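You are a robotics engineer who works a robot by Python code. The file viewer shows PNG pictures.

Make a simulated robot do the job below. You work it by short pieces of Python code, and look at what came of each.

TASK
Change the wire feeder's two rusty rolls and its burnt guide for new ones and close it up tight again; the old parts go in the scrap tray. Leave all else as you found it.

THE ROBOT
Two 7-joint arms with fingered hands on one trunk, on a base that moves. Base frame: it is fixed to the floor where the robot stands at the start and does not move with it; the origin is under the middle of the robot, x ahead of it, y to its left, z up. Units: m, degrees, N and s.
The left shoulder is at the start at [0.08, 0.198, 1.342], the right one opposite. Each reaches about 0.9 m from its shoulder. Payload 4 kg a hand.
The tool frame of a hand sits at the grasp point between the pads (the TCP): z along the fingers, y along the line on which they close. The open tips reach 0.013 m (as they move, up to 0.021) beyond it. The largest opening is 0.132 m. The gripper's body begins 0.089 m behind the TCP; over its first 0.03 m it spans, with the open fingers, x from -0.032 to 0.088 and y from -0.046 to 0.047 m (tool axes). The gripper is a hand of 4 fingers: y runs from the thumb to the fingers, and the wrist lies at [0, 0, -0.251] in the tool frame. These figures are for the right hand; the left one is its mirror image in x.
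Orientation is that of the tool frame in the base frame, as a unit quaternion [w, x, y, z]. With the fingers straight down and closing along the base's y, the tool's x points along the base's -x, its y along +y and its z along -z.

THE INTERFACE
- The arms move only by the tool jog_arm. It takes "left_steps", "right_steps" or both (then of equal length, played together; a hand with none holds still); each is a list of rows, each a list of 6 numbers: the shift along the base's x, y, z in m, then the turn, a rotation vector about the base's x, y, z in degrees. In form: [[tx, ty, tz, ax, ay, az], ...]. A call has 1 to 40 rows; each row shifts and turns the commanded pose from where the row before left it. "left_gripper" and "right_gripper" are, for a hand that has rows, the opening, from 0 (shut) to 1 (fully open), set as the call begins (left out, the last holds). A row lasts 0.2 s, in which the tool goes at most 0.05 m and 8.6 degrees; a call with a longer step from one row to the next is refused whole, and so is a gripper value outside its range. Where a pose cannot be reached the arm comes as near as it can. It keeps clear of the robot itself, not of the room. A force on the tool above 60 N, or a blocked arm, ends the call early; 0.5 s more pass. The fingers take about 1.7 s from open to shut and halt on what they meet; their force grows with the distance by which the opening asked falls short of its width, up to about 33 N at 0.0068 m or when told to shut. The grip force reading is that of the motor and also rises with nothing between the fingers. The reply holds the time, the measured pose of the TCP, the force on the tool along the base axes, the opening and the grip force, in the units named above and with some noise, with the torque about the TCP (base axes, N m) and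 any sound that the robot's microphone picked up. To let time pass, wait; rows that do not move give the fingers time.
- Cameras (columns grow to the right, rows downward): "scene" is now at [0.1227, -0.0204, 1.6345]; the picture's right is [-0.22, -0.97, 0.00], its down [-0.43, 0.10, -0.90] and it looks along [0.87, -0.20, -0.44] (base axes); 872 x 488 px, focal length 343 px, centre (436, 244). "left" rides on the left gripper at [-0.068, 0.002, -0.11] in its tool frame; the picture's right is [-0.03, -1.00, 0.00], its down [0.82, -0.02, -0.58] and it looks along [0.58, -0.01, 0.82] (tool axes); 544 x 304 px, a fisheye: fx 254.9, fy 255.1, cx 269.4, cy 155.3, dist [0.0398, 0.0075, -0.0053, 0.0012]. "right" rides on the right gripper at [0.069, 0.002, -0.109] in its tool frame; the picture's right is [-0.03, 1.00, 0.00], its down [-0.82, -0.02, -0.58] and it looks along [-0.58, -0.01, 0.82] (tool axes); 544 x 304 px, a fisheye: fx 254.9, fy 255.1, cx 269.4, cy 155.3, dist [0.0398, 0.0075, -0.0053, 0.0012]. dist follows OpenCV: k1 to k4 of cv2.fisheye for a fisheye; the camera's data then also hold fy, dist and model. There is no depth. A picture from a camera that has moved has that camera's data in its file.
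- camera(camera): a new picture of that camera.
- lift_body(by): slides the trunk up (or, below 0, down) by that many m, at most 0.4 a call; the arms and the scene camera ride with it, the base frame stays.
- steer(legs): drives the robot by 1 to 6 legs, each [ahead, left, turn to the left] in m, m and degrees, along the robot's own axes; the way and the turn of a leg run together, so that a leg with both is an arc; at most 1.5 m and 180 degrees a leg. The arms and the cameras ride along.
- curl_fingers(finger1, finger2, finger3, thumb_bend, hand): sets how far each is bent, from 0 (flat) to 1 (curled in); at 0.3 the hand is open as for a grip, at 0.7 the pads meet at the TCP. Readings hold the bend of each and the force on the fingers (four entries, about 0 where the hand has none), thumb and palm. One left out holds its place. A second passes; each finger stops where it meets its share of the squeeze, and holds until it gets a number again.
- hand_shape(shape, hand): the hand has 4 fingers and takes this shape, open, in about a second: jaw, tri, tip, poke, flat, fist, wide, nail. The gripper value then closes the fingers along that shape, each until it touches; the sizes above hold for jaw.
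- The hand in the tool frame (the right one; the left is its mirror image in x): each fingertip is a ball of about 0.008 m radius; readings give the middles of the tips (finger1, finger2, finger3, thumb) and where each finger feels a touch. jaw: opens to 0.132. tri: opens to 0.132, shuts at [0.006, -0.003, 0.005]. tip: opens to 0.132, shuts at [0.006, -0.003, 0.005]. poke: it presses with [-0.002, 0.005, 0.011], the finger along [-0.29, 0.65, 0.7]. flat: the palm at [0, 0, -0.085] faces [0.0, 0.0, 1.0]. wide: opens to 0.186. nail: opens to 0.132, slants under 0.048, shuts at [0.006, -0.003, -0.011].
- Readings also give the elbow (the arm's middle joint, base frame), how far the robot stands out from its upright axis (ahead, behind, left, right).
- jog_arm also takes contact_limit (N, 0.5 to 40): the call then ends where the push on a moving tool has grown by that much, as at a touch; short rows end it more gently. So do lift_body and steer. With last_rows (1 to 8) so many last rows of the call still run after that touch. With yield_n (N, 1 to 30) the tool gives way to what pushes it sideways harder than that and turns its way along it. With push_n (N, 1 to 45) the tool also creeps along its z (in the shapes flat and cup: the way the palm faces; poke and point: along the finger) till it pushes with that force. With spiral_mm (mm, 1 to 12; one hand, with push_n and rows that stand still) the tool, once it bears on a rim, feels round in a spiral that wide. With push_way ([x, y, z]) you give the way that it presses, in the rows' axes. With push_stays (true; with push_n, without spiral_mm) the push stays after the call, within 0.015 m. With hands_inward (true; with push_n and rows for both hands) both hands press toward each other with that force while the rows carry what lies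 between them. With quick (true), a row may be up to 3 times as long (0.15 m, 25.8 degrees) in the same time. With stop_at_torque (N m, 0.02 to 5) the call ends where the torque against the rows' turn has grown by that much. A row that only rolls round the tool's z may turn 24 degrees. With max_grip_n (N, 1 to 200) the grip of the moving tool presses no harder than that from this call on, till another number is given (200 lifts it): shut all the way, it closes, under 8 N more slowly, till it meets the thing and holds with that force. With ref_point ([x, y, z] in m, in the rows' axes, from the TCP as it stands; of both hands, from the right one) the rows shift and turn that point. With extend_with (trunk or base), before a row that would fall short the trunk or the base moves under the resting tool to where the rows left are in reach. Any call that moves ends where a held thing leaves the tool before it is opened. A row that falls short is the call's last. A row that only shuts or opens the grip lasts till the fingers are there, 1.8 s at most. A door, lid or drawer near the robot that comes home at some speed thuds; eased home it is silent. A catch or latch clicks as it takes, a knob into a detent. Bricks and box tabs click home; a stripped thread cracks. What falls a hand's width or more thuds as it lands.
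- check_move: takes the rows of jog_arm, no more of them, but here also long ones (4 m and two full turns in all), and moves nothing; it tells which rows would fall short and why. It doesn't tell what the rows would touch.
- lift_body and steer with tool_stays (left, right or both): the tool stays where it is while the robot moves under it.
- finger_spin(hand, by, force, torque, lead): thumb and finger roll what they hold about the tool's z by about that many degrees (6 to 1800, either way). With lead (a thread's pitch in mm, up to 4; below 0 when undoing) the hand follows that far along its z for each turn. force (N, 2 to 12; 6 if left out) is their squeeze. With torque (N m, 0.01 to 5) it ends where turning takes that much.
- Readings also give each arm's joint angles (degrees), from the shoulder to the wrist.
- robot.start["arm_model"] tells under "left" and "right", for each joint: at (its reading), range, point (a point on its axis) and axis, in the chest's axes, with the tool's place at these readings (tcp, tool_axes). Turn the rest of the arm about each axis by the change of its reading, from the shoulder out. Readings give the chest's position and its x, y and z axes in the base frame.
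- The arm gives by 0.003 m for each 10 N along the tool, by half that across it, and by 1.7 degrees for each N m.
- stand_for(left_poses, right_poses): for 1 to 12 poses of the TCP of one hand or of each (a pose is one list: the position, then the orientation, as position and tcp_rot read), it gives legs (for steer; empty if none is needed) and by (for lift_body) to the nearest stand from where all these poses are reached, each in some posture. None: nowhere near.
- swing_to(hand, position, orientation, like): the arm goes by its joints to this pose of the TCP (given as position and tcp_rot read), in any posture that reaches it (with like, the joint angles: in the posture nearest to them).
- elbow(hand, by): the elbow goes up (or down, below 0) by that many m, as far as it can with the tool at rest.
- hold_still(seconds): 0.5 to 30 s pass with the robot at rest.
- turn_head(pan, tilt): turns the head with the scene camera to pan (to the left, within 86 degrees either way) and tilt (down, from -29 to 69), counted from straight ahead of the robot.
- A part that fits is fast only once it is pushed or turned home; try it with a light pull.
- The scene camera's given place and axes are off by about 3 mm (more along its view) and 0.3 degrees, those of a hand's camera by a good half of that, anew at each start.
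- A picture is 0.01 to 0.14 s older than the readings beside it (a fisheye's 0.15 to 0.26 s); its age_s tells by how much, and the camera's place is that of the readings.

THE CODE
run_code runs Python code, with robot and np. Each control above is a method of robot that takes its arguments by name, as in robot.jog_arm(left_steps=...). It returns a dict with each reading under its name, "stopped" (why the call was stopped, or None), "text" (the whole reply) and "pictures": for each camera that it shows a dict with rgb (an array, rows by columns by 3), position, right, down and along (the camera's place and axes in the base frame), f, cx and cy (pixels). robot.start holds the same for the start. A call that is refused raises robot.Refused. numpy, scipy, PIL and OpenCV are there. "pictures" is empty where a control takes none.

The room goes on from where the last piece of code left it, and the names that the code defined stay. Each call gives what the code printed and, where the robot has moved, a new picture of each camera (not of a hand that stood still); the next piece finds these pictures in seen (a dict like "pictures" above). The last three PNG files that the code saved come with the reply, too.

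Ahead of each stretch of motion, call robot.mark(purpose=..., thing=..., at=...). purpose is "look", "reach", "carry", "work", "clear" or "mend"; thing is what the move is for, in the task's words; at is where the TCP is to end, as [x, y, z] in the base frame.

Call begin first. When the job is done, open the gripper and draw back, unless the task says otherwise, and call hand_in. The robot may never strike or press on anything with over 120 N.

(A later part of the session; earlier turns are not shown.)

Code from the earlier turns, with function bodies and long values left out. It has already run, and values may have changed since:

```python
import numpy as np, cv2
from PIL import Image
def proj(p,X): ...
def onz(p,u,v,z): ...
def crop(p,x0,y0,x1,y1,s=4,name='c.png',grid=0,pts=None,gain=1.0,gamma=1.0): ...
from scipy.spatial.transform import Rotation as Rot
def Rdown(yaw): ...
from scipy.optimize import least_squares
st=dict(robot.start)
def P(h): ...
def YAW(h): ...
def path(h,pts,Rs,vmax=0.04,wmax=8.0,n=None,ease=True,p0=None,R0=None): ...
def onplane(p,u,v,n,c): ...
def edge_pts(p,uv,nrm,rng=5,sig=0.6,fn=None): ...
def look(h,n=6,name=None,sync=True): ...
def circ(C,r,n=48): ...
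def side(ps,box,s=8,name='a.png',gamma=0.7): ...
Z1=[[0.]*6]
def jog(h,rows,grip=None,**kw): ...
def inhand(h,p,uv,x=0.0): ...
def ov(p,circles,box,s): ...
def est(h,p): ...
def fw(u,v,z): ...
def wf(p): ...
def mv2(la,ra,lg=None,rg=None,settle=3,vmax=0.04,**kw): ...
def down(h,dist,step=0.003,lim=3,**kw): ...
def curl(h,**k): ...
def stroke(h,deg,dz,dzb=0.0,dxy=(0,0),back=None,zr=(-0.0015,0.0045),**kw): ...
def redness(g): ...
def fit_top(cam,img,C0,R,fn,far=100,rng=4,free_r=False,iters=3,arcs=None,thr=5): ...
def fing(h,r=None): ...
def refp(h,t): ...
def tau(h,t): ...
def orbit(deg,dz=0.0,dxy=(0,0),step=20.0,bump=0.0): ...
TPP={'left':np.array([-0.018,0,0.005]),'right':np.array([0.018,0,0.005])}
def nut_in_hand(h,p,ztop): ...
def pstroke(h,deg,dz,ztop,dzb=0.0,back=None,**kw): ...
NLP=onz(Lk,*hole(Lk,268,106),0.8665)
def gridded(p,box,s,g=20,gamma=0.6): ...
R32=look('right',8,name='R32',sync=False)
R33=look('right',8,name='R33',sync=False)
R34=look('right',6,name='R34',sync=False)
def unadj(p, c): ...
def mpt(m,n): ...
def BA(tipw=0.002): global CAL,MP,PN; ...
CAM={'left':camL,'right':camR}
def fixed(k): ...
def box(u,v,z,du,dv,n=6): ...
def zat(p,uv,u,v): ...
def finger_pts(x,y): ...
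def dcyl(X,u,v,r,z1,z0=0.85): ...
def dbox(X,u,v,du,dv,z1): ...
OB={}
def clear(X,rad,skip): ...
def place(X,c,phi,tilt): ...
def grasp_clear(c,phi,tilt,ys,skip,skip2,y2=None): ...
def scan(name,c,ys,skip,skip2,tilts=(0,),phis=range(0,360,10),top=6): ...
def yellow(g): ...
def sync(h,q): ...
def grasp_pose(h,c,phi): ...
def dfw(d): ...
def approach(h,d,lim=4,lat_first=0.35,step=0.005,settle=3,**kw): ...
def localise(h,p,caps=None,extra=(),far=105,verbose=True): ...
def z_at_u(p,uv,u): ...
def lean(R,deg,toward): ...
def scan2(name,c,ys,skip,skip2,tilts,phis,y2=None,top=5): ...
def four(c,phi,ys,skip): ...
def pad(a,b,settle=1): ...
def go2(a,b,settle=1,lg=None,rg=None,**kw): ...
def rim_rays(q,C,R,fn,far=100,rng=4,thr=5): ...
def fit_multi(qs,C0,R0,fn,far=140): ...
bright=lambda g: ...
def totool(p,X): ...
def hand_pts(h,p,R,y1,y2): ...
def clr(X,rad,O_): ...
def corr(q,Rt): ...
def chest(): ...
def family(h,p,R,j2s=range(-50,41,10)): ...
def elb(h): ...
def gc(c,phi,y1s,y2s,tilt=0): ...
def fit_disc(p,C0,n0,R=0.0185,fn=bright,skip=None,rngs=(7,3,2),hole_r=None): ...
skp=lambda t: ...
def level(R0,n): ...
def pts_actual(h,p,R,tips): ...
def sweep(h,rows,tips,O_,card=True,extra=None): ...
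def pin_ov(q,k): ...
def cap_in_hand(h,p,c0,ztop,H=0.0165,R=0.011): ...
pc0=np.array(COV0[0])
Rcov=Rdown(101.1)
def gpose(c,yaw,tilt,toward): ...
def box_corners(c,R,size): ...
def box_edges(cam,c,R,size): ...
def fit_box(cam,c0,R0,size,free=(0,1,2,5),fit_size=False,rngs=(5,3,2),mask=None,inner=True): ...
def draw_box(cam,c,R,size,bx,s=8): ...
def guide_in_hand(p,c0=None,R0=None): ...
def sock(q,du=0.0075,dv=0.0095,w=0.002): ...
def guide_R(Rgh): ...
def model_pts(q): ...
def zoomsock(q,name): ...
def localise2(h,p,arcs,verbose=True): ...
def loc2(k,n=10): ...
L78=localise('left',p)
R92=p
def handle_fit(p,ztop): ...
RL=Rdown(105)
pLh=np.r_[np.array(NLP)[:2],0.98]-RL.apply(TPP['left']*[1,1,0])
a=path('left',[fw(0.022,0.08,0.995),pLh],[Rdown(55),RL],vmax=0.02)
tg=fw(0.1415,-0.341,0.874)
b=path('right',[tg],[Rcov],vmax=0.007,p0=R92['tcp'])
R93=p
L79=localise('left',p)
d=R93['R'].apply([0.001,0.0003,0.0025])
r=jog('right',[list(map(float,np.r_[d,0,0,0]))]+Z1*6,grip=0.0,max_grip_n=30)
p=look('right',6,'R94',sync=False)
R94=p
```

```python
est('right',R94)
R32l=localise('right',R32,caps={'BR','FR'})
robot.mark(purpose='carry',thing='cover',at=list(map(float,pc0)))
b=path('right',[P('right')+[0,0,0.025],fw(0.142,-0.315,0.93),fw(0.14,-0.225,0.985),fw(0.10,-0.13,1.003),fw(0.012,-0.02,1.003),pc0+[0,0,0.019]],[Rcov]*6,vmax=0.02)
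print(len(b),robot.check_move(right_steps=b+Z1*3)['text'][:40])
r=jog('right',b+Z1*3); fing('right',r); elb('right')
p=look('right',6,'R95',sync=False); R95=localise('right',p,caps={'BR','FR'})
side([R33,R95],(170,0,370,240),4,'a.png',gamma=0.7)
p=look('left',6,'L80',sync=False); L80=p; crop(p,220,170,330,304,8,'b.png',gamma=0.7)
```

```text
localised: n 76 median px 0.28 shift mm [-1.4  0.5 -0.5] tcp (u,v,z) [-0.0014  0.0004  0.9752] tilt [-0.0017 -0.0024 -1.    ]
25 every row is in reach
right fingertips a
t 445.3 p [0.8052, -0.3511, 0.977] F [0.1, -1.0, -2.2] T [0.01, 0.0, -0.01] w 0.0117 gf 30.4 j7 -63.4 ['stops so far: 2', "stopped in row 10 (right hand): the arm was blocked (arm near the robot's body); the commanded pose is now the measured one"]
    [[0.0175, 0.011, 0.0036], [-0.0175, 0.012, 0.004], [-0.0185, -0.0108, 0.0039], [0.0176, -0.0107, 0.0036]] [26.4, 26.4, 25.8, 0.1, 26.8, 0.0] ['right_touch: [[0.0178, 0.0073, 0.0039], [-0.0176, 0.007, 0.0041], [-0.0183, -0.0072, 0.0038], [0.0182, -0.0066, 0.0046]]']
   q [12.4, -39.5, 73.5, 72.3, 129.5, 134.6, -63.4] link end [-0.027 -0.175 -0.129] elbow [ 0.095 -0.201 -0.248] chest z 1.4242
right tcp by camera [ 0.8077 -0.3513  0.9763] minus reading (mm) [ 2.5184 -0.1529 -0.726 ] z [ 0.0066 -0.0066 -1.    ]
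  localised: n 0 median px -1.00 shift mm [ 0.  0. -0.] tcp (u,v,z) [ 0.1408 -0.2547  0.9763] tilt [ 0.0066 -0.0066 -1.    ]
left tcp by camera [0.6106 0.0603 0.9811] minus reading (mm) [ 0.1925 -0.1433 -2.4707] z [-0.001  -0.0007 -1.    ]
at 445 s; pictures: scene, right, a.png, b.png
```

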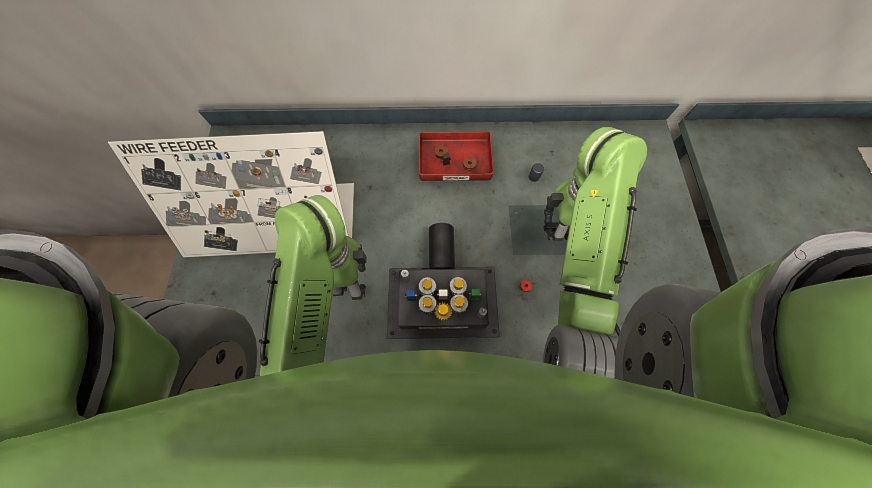

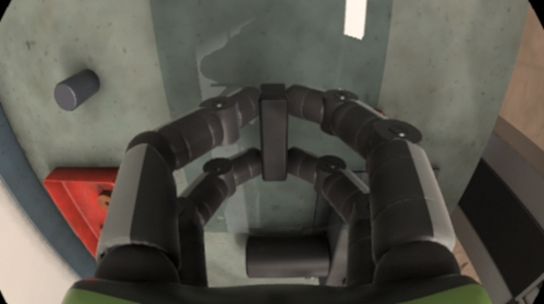

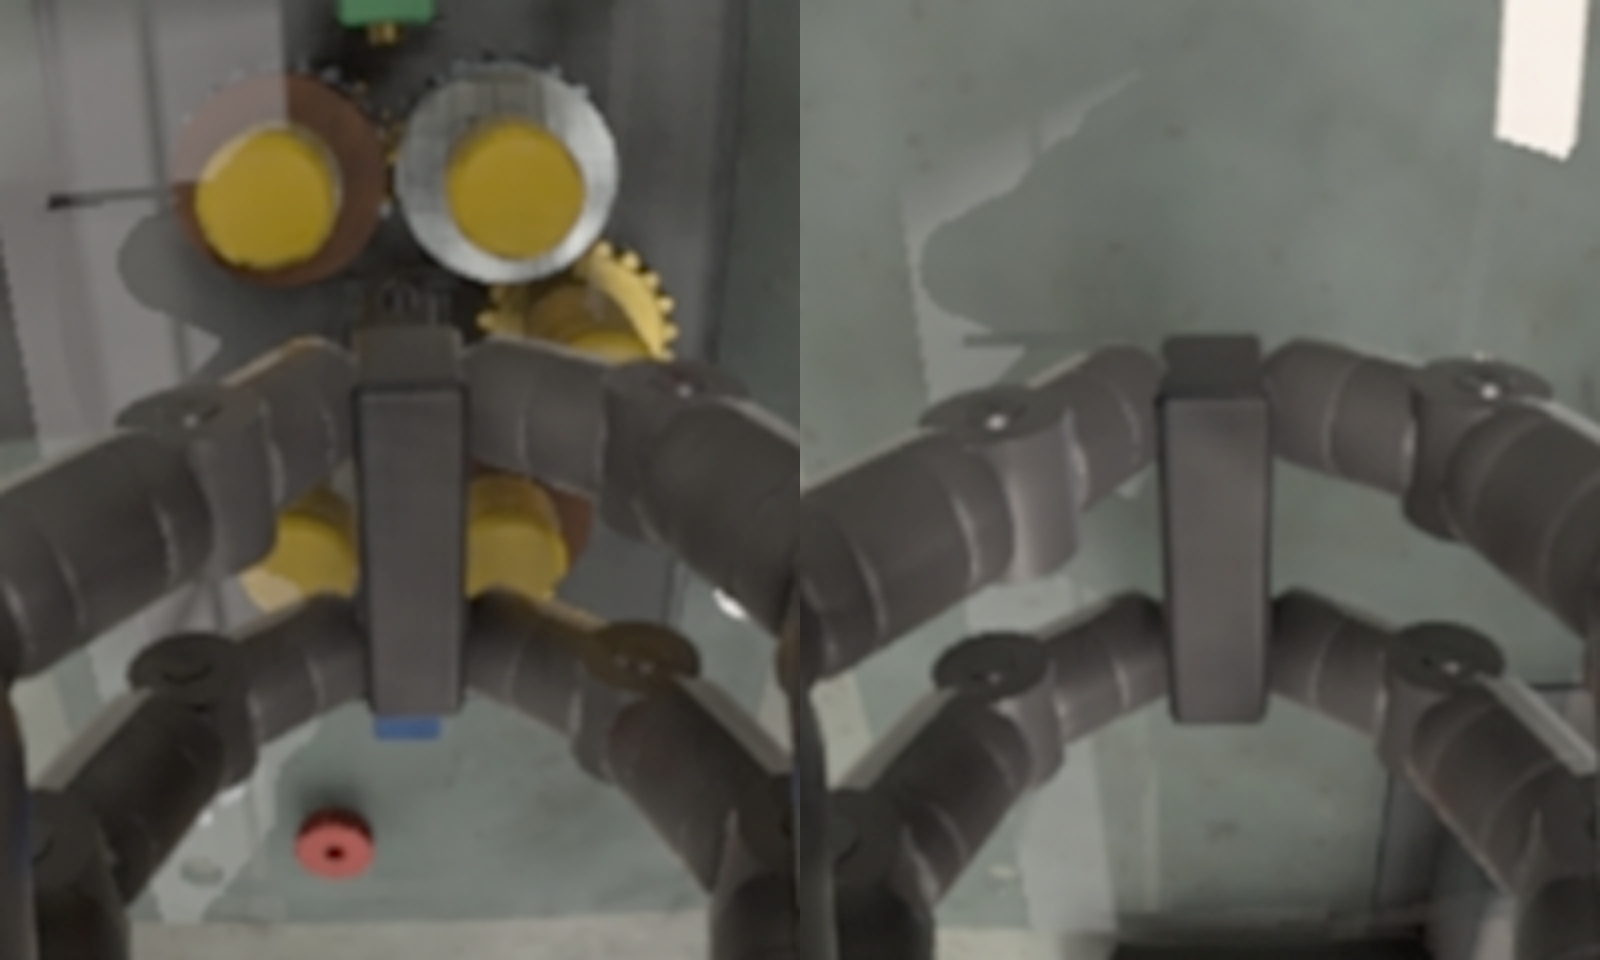

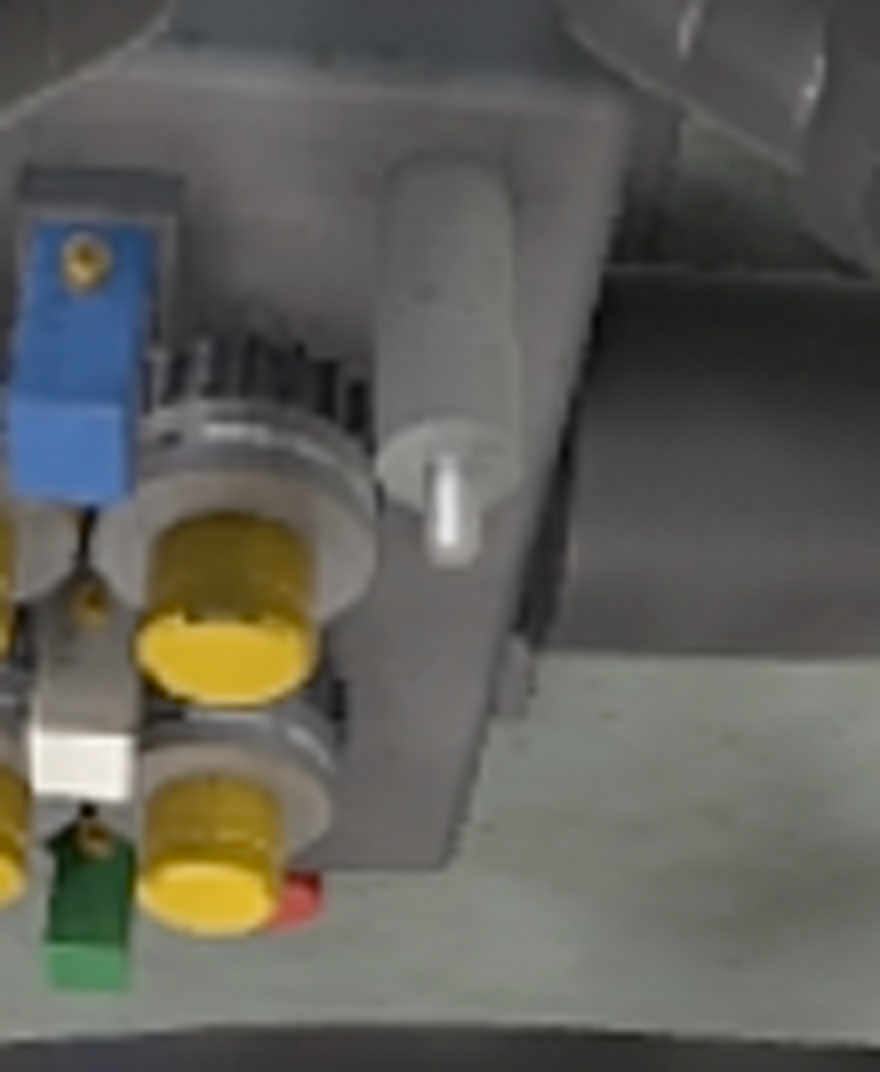

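```python
print(r['text'][-700:])
b=path('right',[fw(0.165,-0.20,0.975),fw(0.155,-0.14,0.985),fw(0.11,-0.085,1.003),fw(0.03,-0.015,1.003),pc0+[0,0,0.019]],[Rcov]*5,vmax=0.016)
print(len(b),robot.check_move(right_steps=b+Z1*3)['text'][:40])
CV=np.array([[x,y,0.0235] for x in np.linspace(-0.1,0.1,21) for y in np.linspace(-0.057,0.057,7)])
O4=dict(OB); O4['motor']=(dbox,(0.12,0,0.065,0.031,0.912))
print(sweep('right',b,np.array(st['right_fingertips']),O4,card=False,extra=CV))
r=jog('right',b+Z1*3); fing('right',r); elb('right')
p=look('right',6,'R95',sync=False); R95=localise('right',p,caps={'BR','FR'})
side([R33,R95],(170,0,370,240),4,'a.png',gamma=0.7)
p=look('left',6,'L80',sync=False); L80=p; crop(p,220,170,330,304,8,'b.png',gamma=0.7)
```

```text
8, 0.0073, 0.0039], [-0.0176, 0.007, 0.0041], [-0.0183, -0.0072, 0.0038], [0.0182, -0.0066, 0.0046]]
right_joint angles: [12.4, -39.5, 73.5, 72.3, 129.5, 134.6, -63.4]
right_elbow: [0.5028, -0.3399, 1.1768]
right joints allow a turn about the tool's z of: [260.0, 0.0]
trunk travel left (down, up): [-0.835, 0.005]
robot x, y, heading: [0.3686, -0.1579, 10.4]
stands out: [0.453, 0.275, 0.275, 0.362]
chest position: [0.3718, -0.1585, 1.4242]
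chest axes: [[0.9838, 0.1792, -0.0009], [-0.1792, 0.9838, 0.0005], [0.001, -0.0003, 1.0]]
head pan, tilt: [0.0, 68.7]
stops so far: 2
stopped in row 10 (right hand): the arm was blocked (arm near the robot's body); the commanded pose is now the measured one
24 every row is in reach
right fingertips a
(0.0082, 'studR', 23)
t 450.9 p [0.6211, -0.1285, 0.994] F [-0.05, -0.12, -1.12] T [-0.01, 0.0, 0.02] w 0.0117 gf 30.3 j7 -13.5 ['stops so far: 2']
    [[0.0175, 0.011, 0.0036], [-0.0175, 0.012, 0.004], [-0.0185, -0.0108, 0.0039], [0.0176, -0.0107, 0.0036]] [26.3, 26.3, 25.9, 0.1, 26.7, 0.0] ['right_touch: [[0.0182, 0.0066, 0.0038], [-0.0183, 0.007, 0.004], [-0.0179, -0.007, 0.0045], [0.0179, -0.0065, 0.0041]]']
   q [-46.6, -49.1, 64.9, 96.4, 120.7, 146.8, -13.5] link end [-0.01 -0.29 -0.11] elbow [ 0.046 -0.231 -0.262] chest z 1.4249
right tcp by camera [ 0.6222 -0.1278  0.9949] minus reading (mm) [1.0806 0.6641 0.8972] z [ 0.0036 -0.0008 -1.    ]
  localised: n 106 median px 0.35 shift mm [ 0.3 -0.4  1. ] tcp (u,v,z) [ 0.0012 -0.0006  0.9959] tilt [ 0.0036 -0.001  -1.    ]
left tcp by camera [0.6099 0.0608 0.9812] minus reading (mm) [ 0.0566 -0.1024 -2.4241] z [-0.0004 -0.0013 -1.    ]
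at 451 s; pictures: scene, right, a.png, b.png
```

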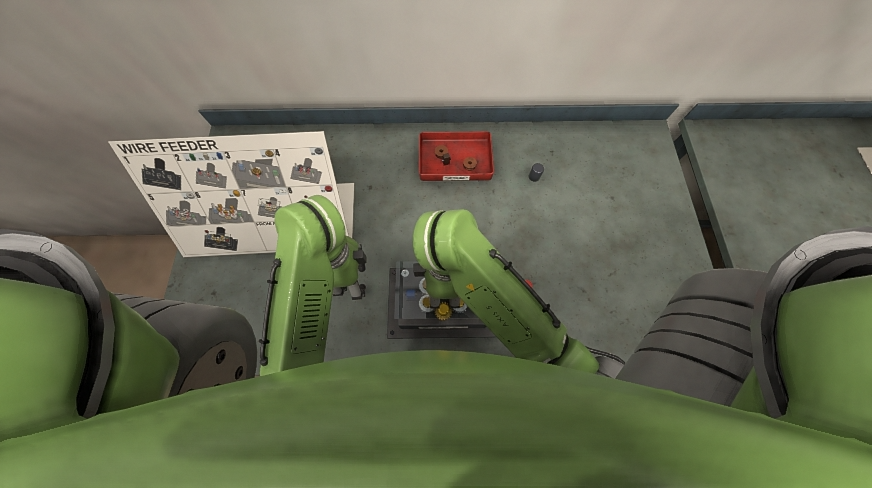

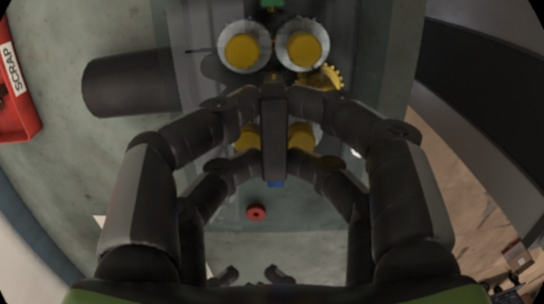

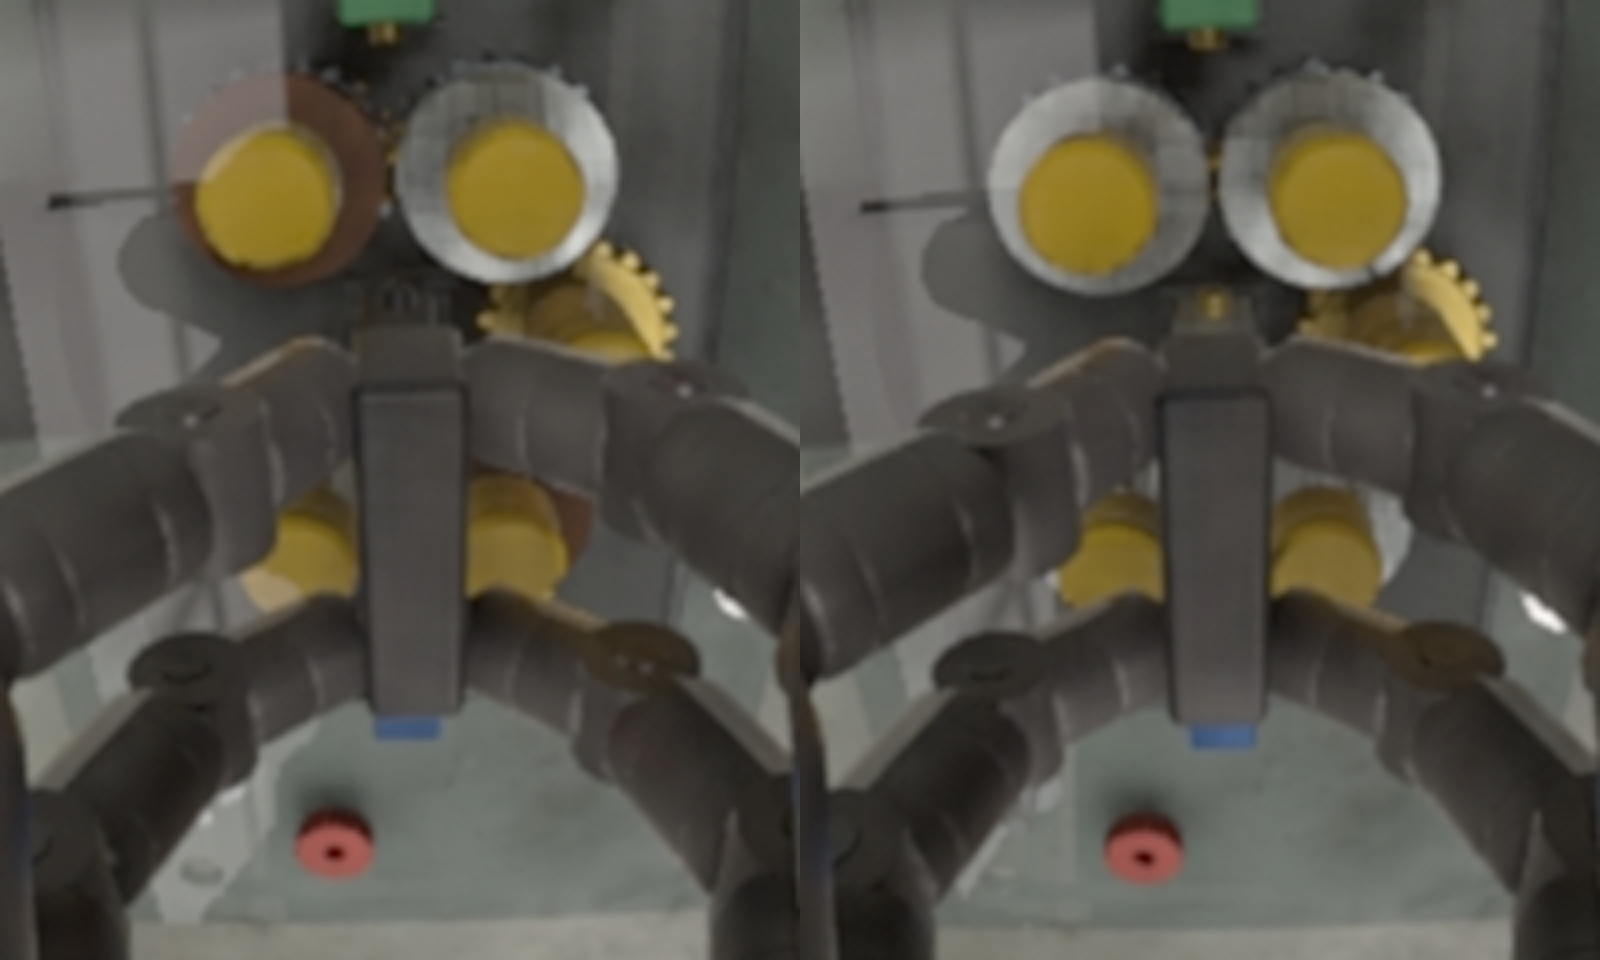

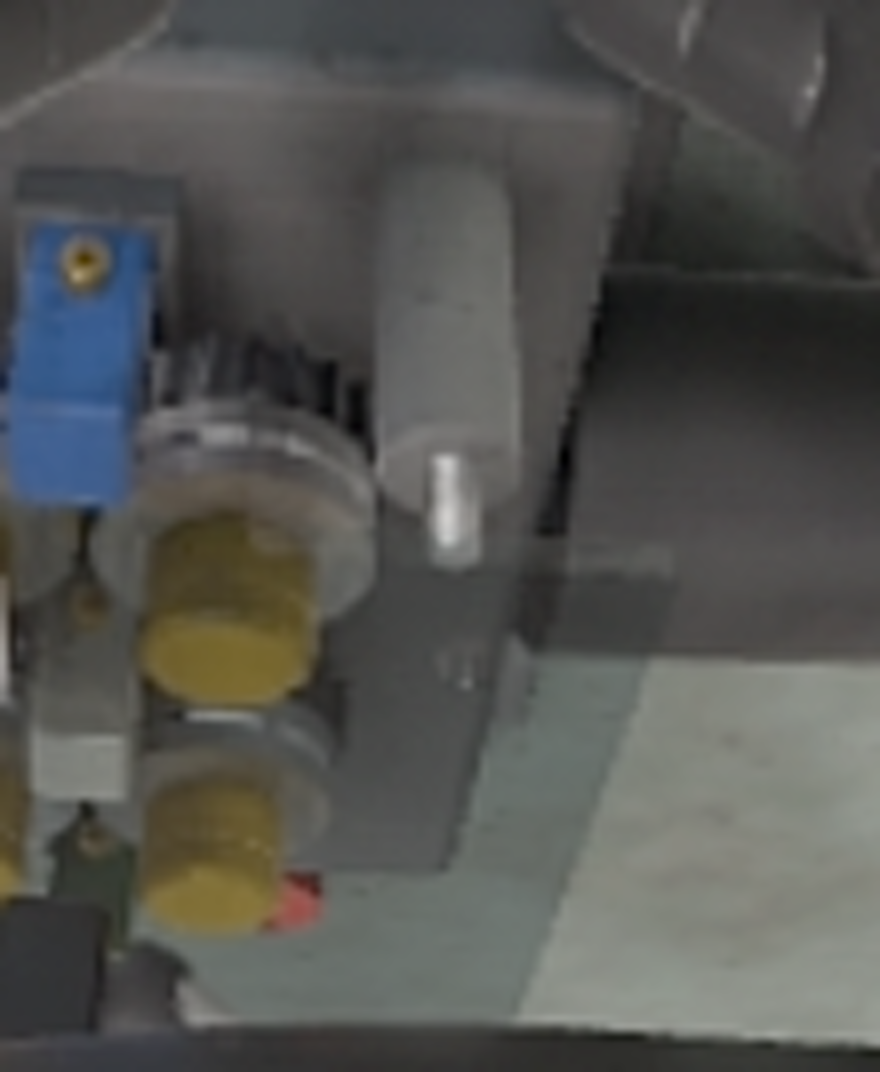

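```python
def yawq(q): y=q['R'].apply([0,1,0]); return np.degrees(np.arctan2(-y[0],y[1]))
H32=np.array([(259.2,97.0),(285.8,96.5),(263,178.8),(285,178.8)])-0.42; H94=np.array([(260.3,99),(286.7,98.7),(263.8,180.3),(286,180)])-0.42
def hcen(q,H,zt):
    T=np.array([onplane(CAM['right'],*uv,[0,0,1],zt) for uv in H]); W=np.array([wf(a) for a in q['tcp']+q['R'].apply(T)])
    d=W[2:].mean(0)-W[:2].mean(0); return W.mean(0),np.degrees(np.arctan2(-d[0],d[1])),np.linalg.norm(d),T.mean(0)
R33l=localise('right',R33,caps={'BR','FR'})
print(hcen(R32l,H32,-0.0035),yawq(R32l)); print(hcen(R33l,H32,-0.0035),yawq(R33l)); print(hcen(R95,H94,-0.0037),yawq(R95),YAW('right'))
```

```text
localised: n 79 median px 0.33 shift mm [-1.3 -0.2 -0.3] tcp (u,v,z) [-0.0026  0.0006  0.996 ] tilt [ 0.0009 -0.005  -1.    ]
(array([-0.0015,  0.0006,  0.9787]), -0.1912930511056957, 0.04805744894326758, array([-0.0002,  0.0001, -0.0035])) 101.12059868740486
(array([-0.0027,  0.0008,  0.9995]), -0.310059538269122, 0.04805744894326756, array([-0.0002,  0.0001, -0.0035])) 101.00205527543844
(array([0.0006, 0.0005, 0.9996]), -0.13666171755723766, 0.04793116496167584, array([-0.0011,  0.0006, -0.0037])) 101.11545262271532 101.12280669064316
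at 451 s; pictures: none, as the robot has not moved
```

```python
d=dfw([-0.0013,-0.0002,-0.007])
r=jog('right',[list(map(float,np.r_[d/2,0,0,0]))]*2+Z1*3)
p=look('right',6,'R96',sync=False); R96=localise('right',p,caps={'BR','FR'}); print(hcen(R96,H94,-0.0037),yawq(R96))
p=look('left',10,'L81',sync=False); L81=p; crop(p,255,215,300,265,18,'b.png',gamma=0.8,gain=1.6,grid=10)
L81l=localise('left',p)
print(proj(L79,fw(0.042,0.082,0.9635)),proj(L79,fw(0.042,0.082,0.9665)),proj(L79,fw(0.042,0.082,0.971)))
```

```text
t 452.0 p [0.6209, -0.1269, 0.9874] F [0.31, -0.19, -1.7] T [-0.02, 0.01, -0.02] w 0.0117 gf 29.6 j7 -12.3 ['stops so far: 2']
right tcp by camera [ 0.6226 -0.1273  0.9881] minus reading (mm) [ 1.6638 -0.4173  0.7485] z [ 0.0028 -0.0016 -1.    ]
  localised: n 106 median px 0.35 shift mm [-1.4 -0.5  1.1] tcp (u,v,z) [0.0001 0.0001 0.9893] tilt [ 0.0014 -0.0018 -1.    ]
(array([-0.0005,  0.0012,  0.993 ]), -0.19565443532843027, 0.04793116496167586, array([-0.0011,  0.0006, -0.0037])) 101.05626370393307
left tcp by camera [0.6099 0.0609 0.9812] minus reading (mm) [ 0.0566 -0.0024 -2.4241] z [-0.0004 -0.0013 -1.    ]
  localised: n 143 median px 0.49 shift mm [ 1.  -0.1 -0.1] tcp (u,v,z) [0.0258 0.1872 0.9811] tilt [ 0.0006 -0.0012 -1.    ]
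[275.604  240.5563] [275.665  243.5227] [275.7579 248.0694]
at 452 s; pictures: scene, right, b.png
```

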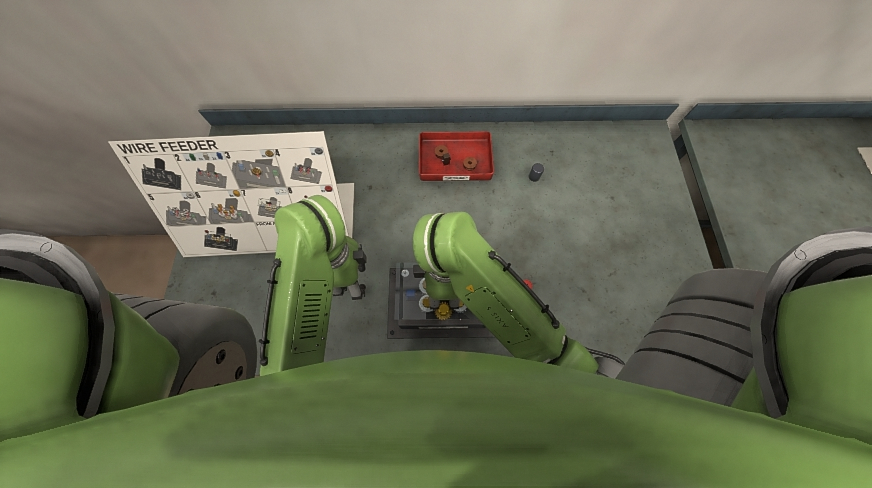

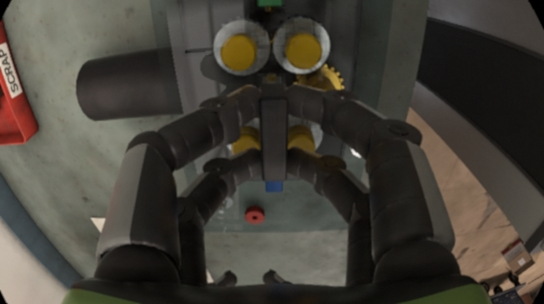

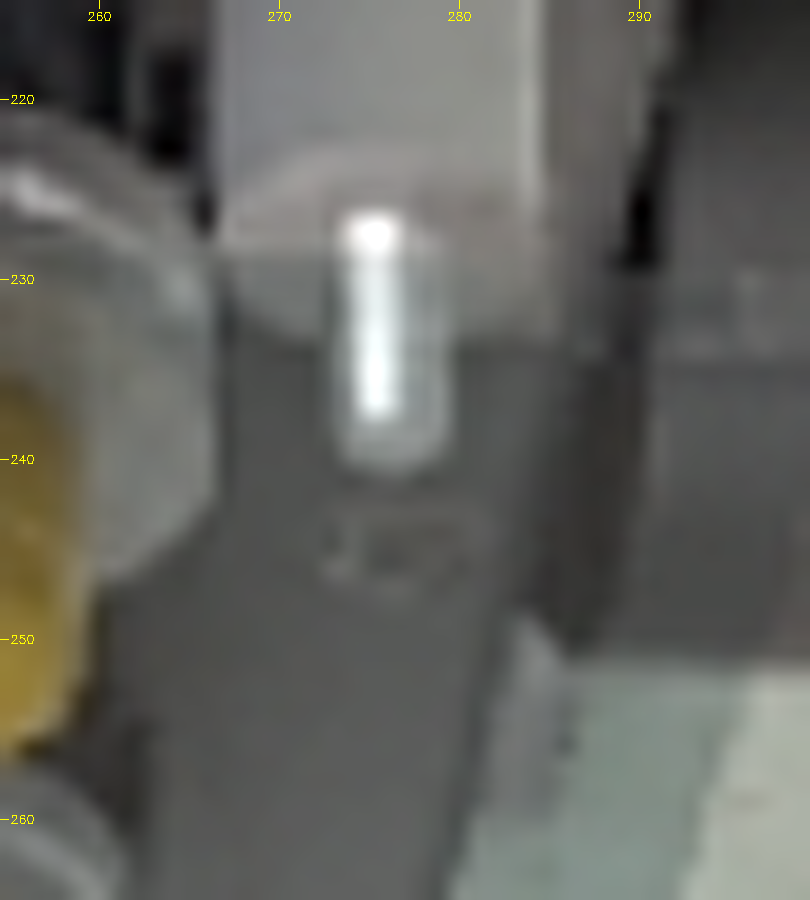

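```python
d=dfw([0,-0.0006,-0.001])
r=jog('right',[list(map(float,np.r_[d,0,0,0]))]+[[0,0,-0.0015,0,0,0]]*11,contact_limit=4); fing('right',r)
p=look('right',6,'R97',sync=False); R97=localise('right',p,caps={'BR','FR'}); print(hcen(R97,H94,-0.0037),yawq(R97))
p=look('left',10,'L82',sync=False); L82=p; crop(p,255,205,300,255,18,'b.png',gamma=0.8,gain=1.6,grid=10)
```

```text
t 453.8 p [0.6194, -0.1299, 0.9823] F [0.2, -0.5, 0.9] T [-0.17, 0.03, -0.01] w 0.0115 gf 29.5 j7 -11.7 ['stops so far: 2', "stopped in row 7 (right hand): the force on the tool changed by as much as was asked; the commanded pose now lies on the row's line, as far along as the tool got"]
    [[0.0175, 0.011, 0.0036], [-0.0175, 0.012, 0.004], [-0.0185, -0.0108, 0.0039], [0.0176, -0.0107, 0.0036]] [28.0, 26.4, 26.6, 0.1, 28.1, 0.0] ['right_touch: [[0.0182, 0.0063, 0.0035], [-0.0174, 0.0067, 0.0037], [-0.0174, -0.0074, 0.0038], [0.0184, -0.0062, 0.0038]]']
right tcp by camera [ 0.6205 -0.1292  0.9826] minus reading (mm) [1.0792 0.6549 0.3039] z [ 0.001  -0.0055 -1.    ]
  localised: n 106 median px 0.29 shift mm [ 0.2 -0.2  1.1] tcp (u,v,z) [-0.0007 -0.0014  0.9837] tilt [ 0.0009 -0.0055 -1.    ]
(array([-0.0013, -0.0002,  0.9874]), -0.19657466953357, 0.047931164961675835, array([-0.0011,  0.0006, -0.0037])) 101.05518926120622
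left tcp by camera [0.611  0.0617 0.9818] minus reading (mm) [ 1.3112  0.7563 -1.9315] z [-0.    -0.001 -1.   ]
at 454 s; pictures: scene, right, b.png
```

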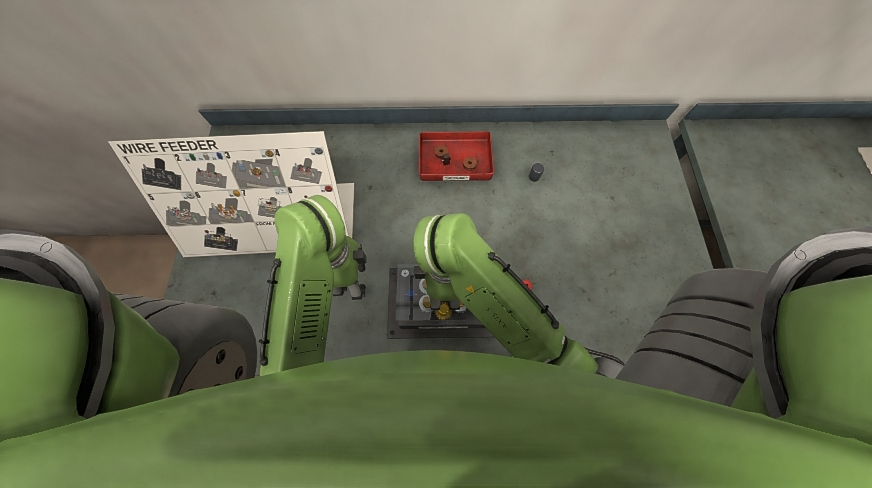

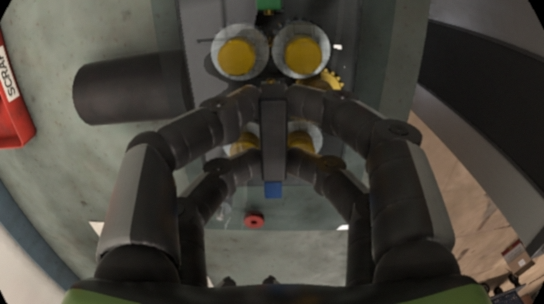

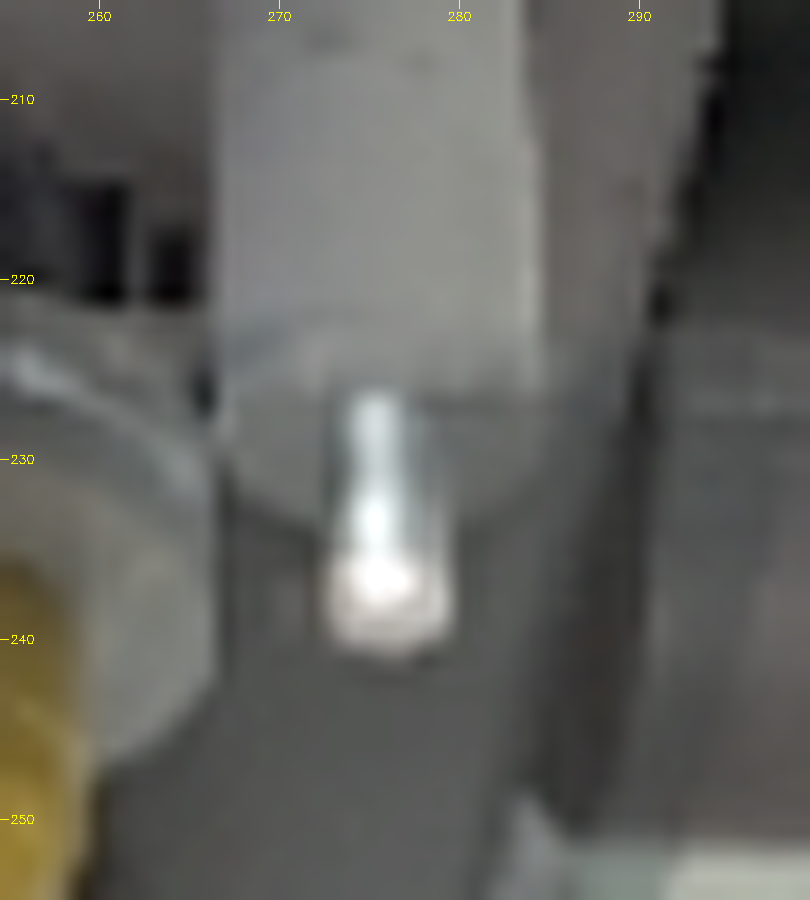

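```python
p=look('left',20,'L83',sync=False)
u,v=proj(L79,fw(-0.042,-0.082,0.9635)); print(u,v)
side([L79,p],(178,275,222,304),16,'b.png',gamma=0.7)
pr_=look('right',12,'R98',sync=False)
def edge_line(q,p0,p1,rng=4):
    t=np.linspace(0,1,40); uv=np.array(p0)+np.outer(t,np.array(p1)-np.array(p0)); d=uv[-1]-uv[0]; n=np.tile([-d[1],d[0]]/np.linalg.norm(d),(40,1))
    e,s=edge_pts(q,uv,n,rng,sig=1.0); return e,s
for nm,q,zt in (('R34',R34,0.0185),('R93',R93,0.0212),('R94',R94,0.0178)):
    for a_,b_ in (((210,229),(335,229)),):
        e,s=edge_line(q,a_,b_,6); T=np.array([onplane(CAM['right'],*uv,[0,0,1],zt) for uv in e]); k=np.polyfit(T[:,1],T[:,0],1); print(nm,np.degrees(k[0]),k[1],np.std(T[:,0]-np.polyval(k,T[:,1])))
side([R32,R33,pr_],(195,170,355,250),3,'a.png',gamma=0.7)
```

```text
left tcp by camera [0.611  0.0617 0.9818] minus reading (mm) [ 1.3112  0.7563 -1.9315] z [-0.    -0.001 -1.   ]
197.00498221412101 305.5897334514572
right tcp by camera [ 0.6205 -0.1292  0.9826] minus reading (mm) [1.0792 0.6549 0.3039] z [ 0.001  -0.0055 -1.    ]
R34 -0.32962728782452594 -0.09910161837734816 0.000688962046820477
R93 -0.4201242771816691 -0.09840969297196776 0.0009267066291766827
R94 -0.08786937640981925 -0.1004766805968046 0.0005673241671442996
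at 454 s; pictures: b.png, a.png
```

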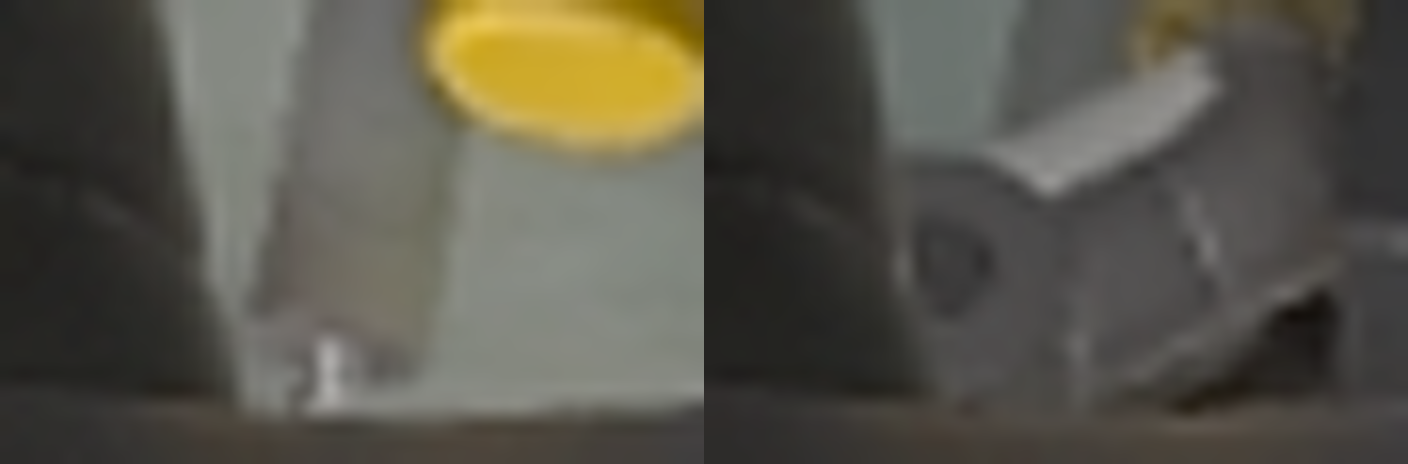

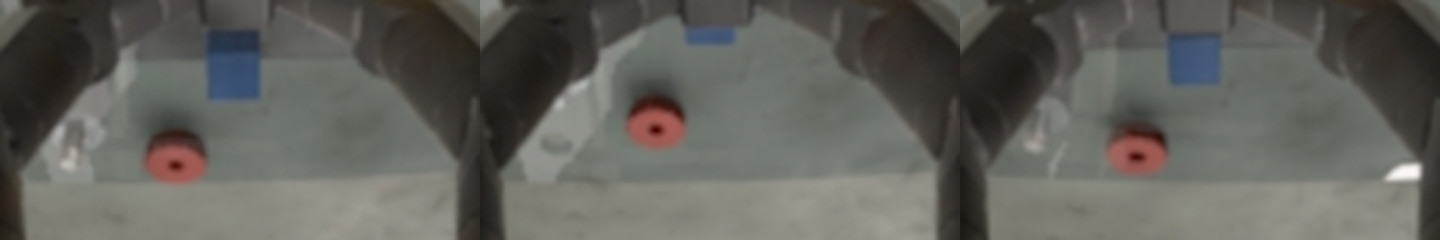

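```python
def cover_in_hand(q,zt):
    cam=dict(CAM['right']); cam['rgb']=q['rgb']; x=np.array([0,0,0,0.0575,0.1])
    for rng in (7,4,3):
        c,s_=np.cos(x[2]),np.sin(x[2]); ex=np.array([c,s_,0]); ey=np.array([-s_,c,0]); C=np.array([x[0],x[1],zt]); obs=[]
        for k,(pts,nv) in enumerate(((C+np.outer(np.linspace(0.012,0.066,45),ex)+x[3]*ey,ey),(C+np.outer(np.linspace(0.012,0.066,45),ex)-x[3]*ey,-ey),(C-x[4]*ex+np.outer(np.linspace(-0.047,0.052,45),ey),-ex))):
            uv=proj(cam,pts); n=proj(cam,pts+1e-4*nv)-uv; n/=np.linalg.norm(n,axis=1)[:,None]
            e,s=edge_pts(cam,uv,n,rng,sig=0.9,fn=lambda g:g.sum(-1)/3); ok=(s>1.0)&(e[:,1]>2)
            obs.append(np.array([onplane(cam,*a,[0,0,1],zt)[:2] for a in e[ok]]))
        def res(y):
            c,s_=np.cos(y[2]),np.sin(y[2]); ex=np.array([c,s_]); ey=np.array([-s_,c])
            return np.r_[(obs[0]-y[:2])@ey-y[3],(obs[1]-y[:2])@ey+y[3],((obs[2]-y[:2])@ex+0.1)/2]/0.0003
        r_=least_squares(res,x[:4],loss='cauchy',x_scale=[.001,.001,.01,.001]); x[:4]=r_.x
    return x[0],x[1],np.degrees(x[2]),x[3],np.median(abs(r_.fun))*0.3,[len(o) for o in obs],np.vstack([proj(cam,np.c_[o,np.full(len(o),zt)]) for o in obs])
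A=cover_in_hand(R34,0.0185); B=cover_in_hand(R94,0.0183); print(A[:6]); print(B[:6])
Image.fromarray(np.hstack([ov(R34,[(A[6],(255,0,0))],(140,0,400,250),3),ov(R94,[(B[6],(255,0,0))],(140,0,400,250),3)])).save('a.png')
for nm,q,X in (('R32',R32l,A),('R33',R33l,A),('R96',R96,B),('R97',R97,B)):
    Rz=Rot.from_euler('z',X[2],degrees=True)
    print(nm,[wf(q['tcp']+q['R'].apply(np.array([X[0],X[1],0.0225])+Rz.apply([s*0.082,s*0.042,0]))) for s in (-1,1)])
```

```text
(0.0008506349982842302, -0.0001512294231809622, 0.46182910201301514, 0.05987929239708044, 0.13195952750917964, [45, 45, 38])
(-0.001230057467413937, 0.0005373218574972854, 0.33461617707423585, 0.06019158204310365, 0.14011256968265995, [45, 45, 38])
R32 [array([0.0411, 0.0813, 0.9524]), array([-0.0437, -0.0823,  0.9529])]
R33 [array([0.0402, 0.0813, 0.9731]), array([-0.045 , -0.0821,  0.9739])]
R96 [array([0.0419, 0.0831, 0.9667]), array([-0.0427, -0.0806,  0.9669])]
R97 [array([0.041 , 0.0815, 0.9607]), array([-0.0436, -0.0821,  0.9617])]
at 454 s; pictures: a.png
```

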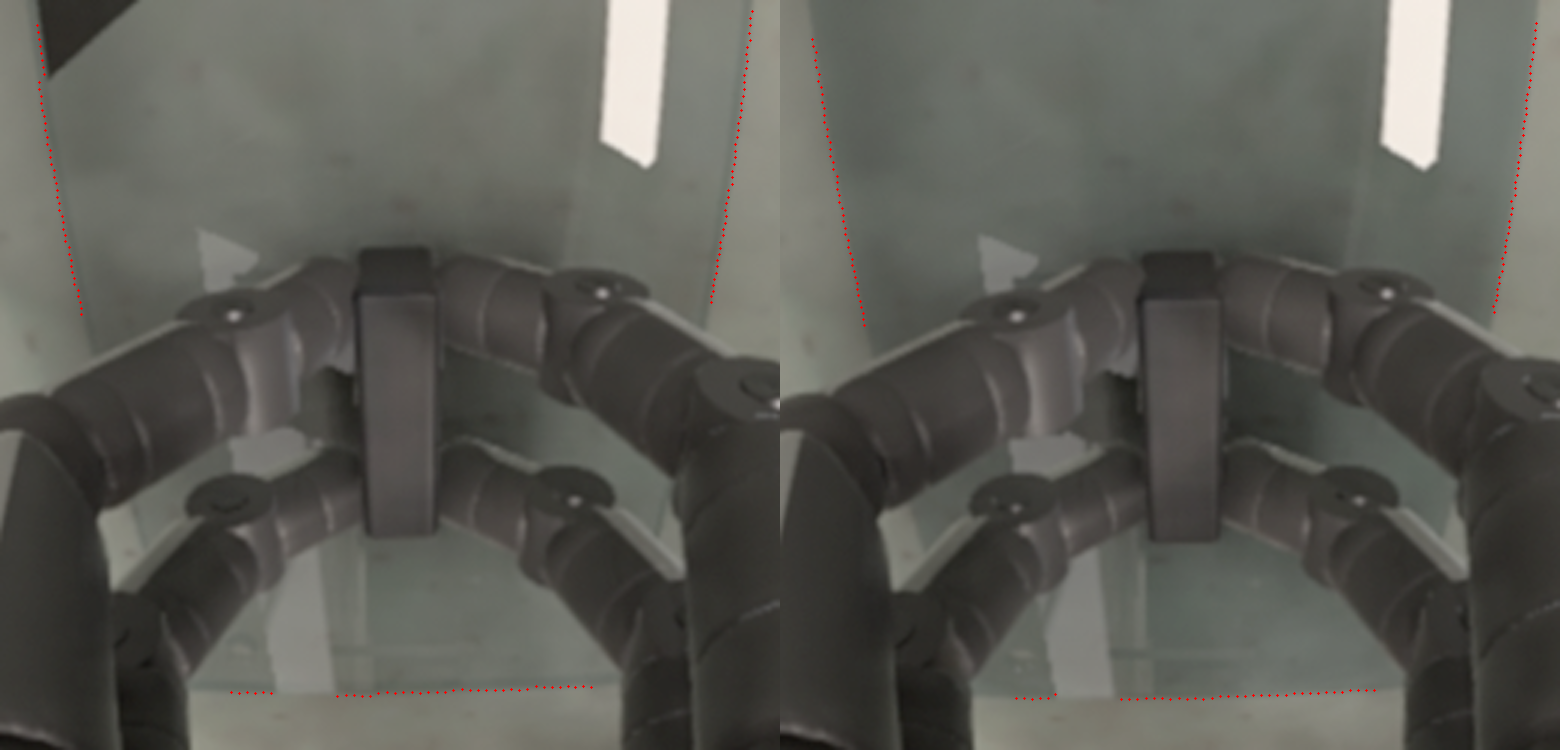

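```python
import inspect
print(st.keys())
print(wf(P('right')),YAW('right'),wf(P('left')),YAW('left'))
```

```text
dict_keys(['stopped', 'text', 'time', 'left_position', 'left_tcp_rot', 'left_ft_force', 'left_ft_torque', 'left_grip_width', 'left_finger_force', 'left_shape', 'left_bend', 'left_finger forces', 'left_fingertips', 'left_joint angles', 'left_elbow', 'right_position', 'right_tcp_rot', 'right_ft_force', 'right_ft_torque', 'right_grip_width', 'right_finger_force', 'right_shape', 'right_bend', 'right_finger forces', 'right_fingertips', 'right_joint angles', 'right_elbow', 'trunk travel left (down, up)', 'robot x, y, heading', 'stands out', 'chest position', 'chest axes', 'head pan, tilt', 'pictures', 'arm_model', "left joints allow a turn about the tool's z of", "right joints allow a turn about the tool's z of", 'left_mean force', 'right_mean force', 'stopped in row 3 (right hand)', 'stopped in row 2 (right hand)', 'right_touch', 'stopped in row 8 (right hand)', 'left_touch', 'stopped in row 8 (left hand)', 'stopped in row 7 (right hand)', 'stopped in row 6 (left hand)', 'heard', 'stopped in row 6 (right hand)', 'stopped in row 9 (right hand)', 'stopped in row 12 (right hand)', 'stopped in row 9 (left hand)', 'the left upper arm leant on something, up to 40 N', 'stops so far', 'stopped in row 16 (right hand)', 'left hand out of reach, approached as far as the arm can', 'stopped in row 7 (left hand)', 'stopped in row 3 (left hand)', 'stopped in row 10 (left hand)', 'stopped in row 12 (left hand)', 'stopped in row 10 (right hand)'])
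[-0.0021 -0.0017  0.9823] 101.03439674239183 [0.0246 0.1875 0.9837] 105.114327312945
at 454 s; pictures: none, as the robot has not moved
```

```python
pr=look('right',6,sync=False); pl=look('left',6,sync=False); ps=look('scene',4)
from PIL import Image
Image.fromarray(np.clip(pr['rgb'],0,255).astype('uint8')).resize((1088,608),Image.LANCZOS).save('r.png')
Image.fromarray(np.clip(pl['rgb'],0,255).astype('uint8')).resize((1088,608),Image.LANCZOS).save('l.png')
Image.fromarray(np.clip(ps['rgb'],0,255).astype('uint8')).save('s.png')
print(H94)
```

```text
right tcp by camera [ 0.6205 -0.1292  0.9826] minus reading (mm) [1.0792 0.6549 0.3039] z [ 0.001  -0.0055 -1.    ]
left tcp by camera [0.611  0.0617 0.9818] minus reading (mm) [ 1.3112  0.7563 -1.9315] z [-0.    -0.001 -1.   ]
[[259.88  98.58]
 [286.28  98.28]
 [263.38 179.88]
 [285.58 179.58]]
at 454 s; pictures: r.png, l.png, s.png
```

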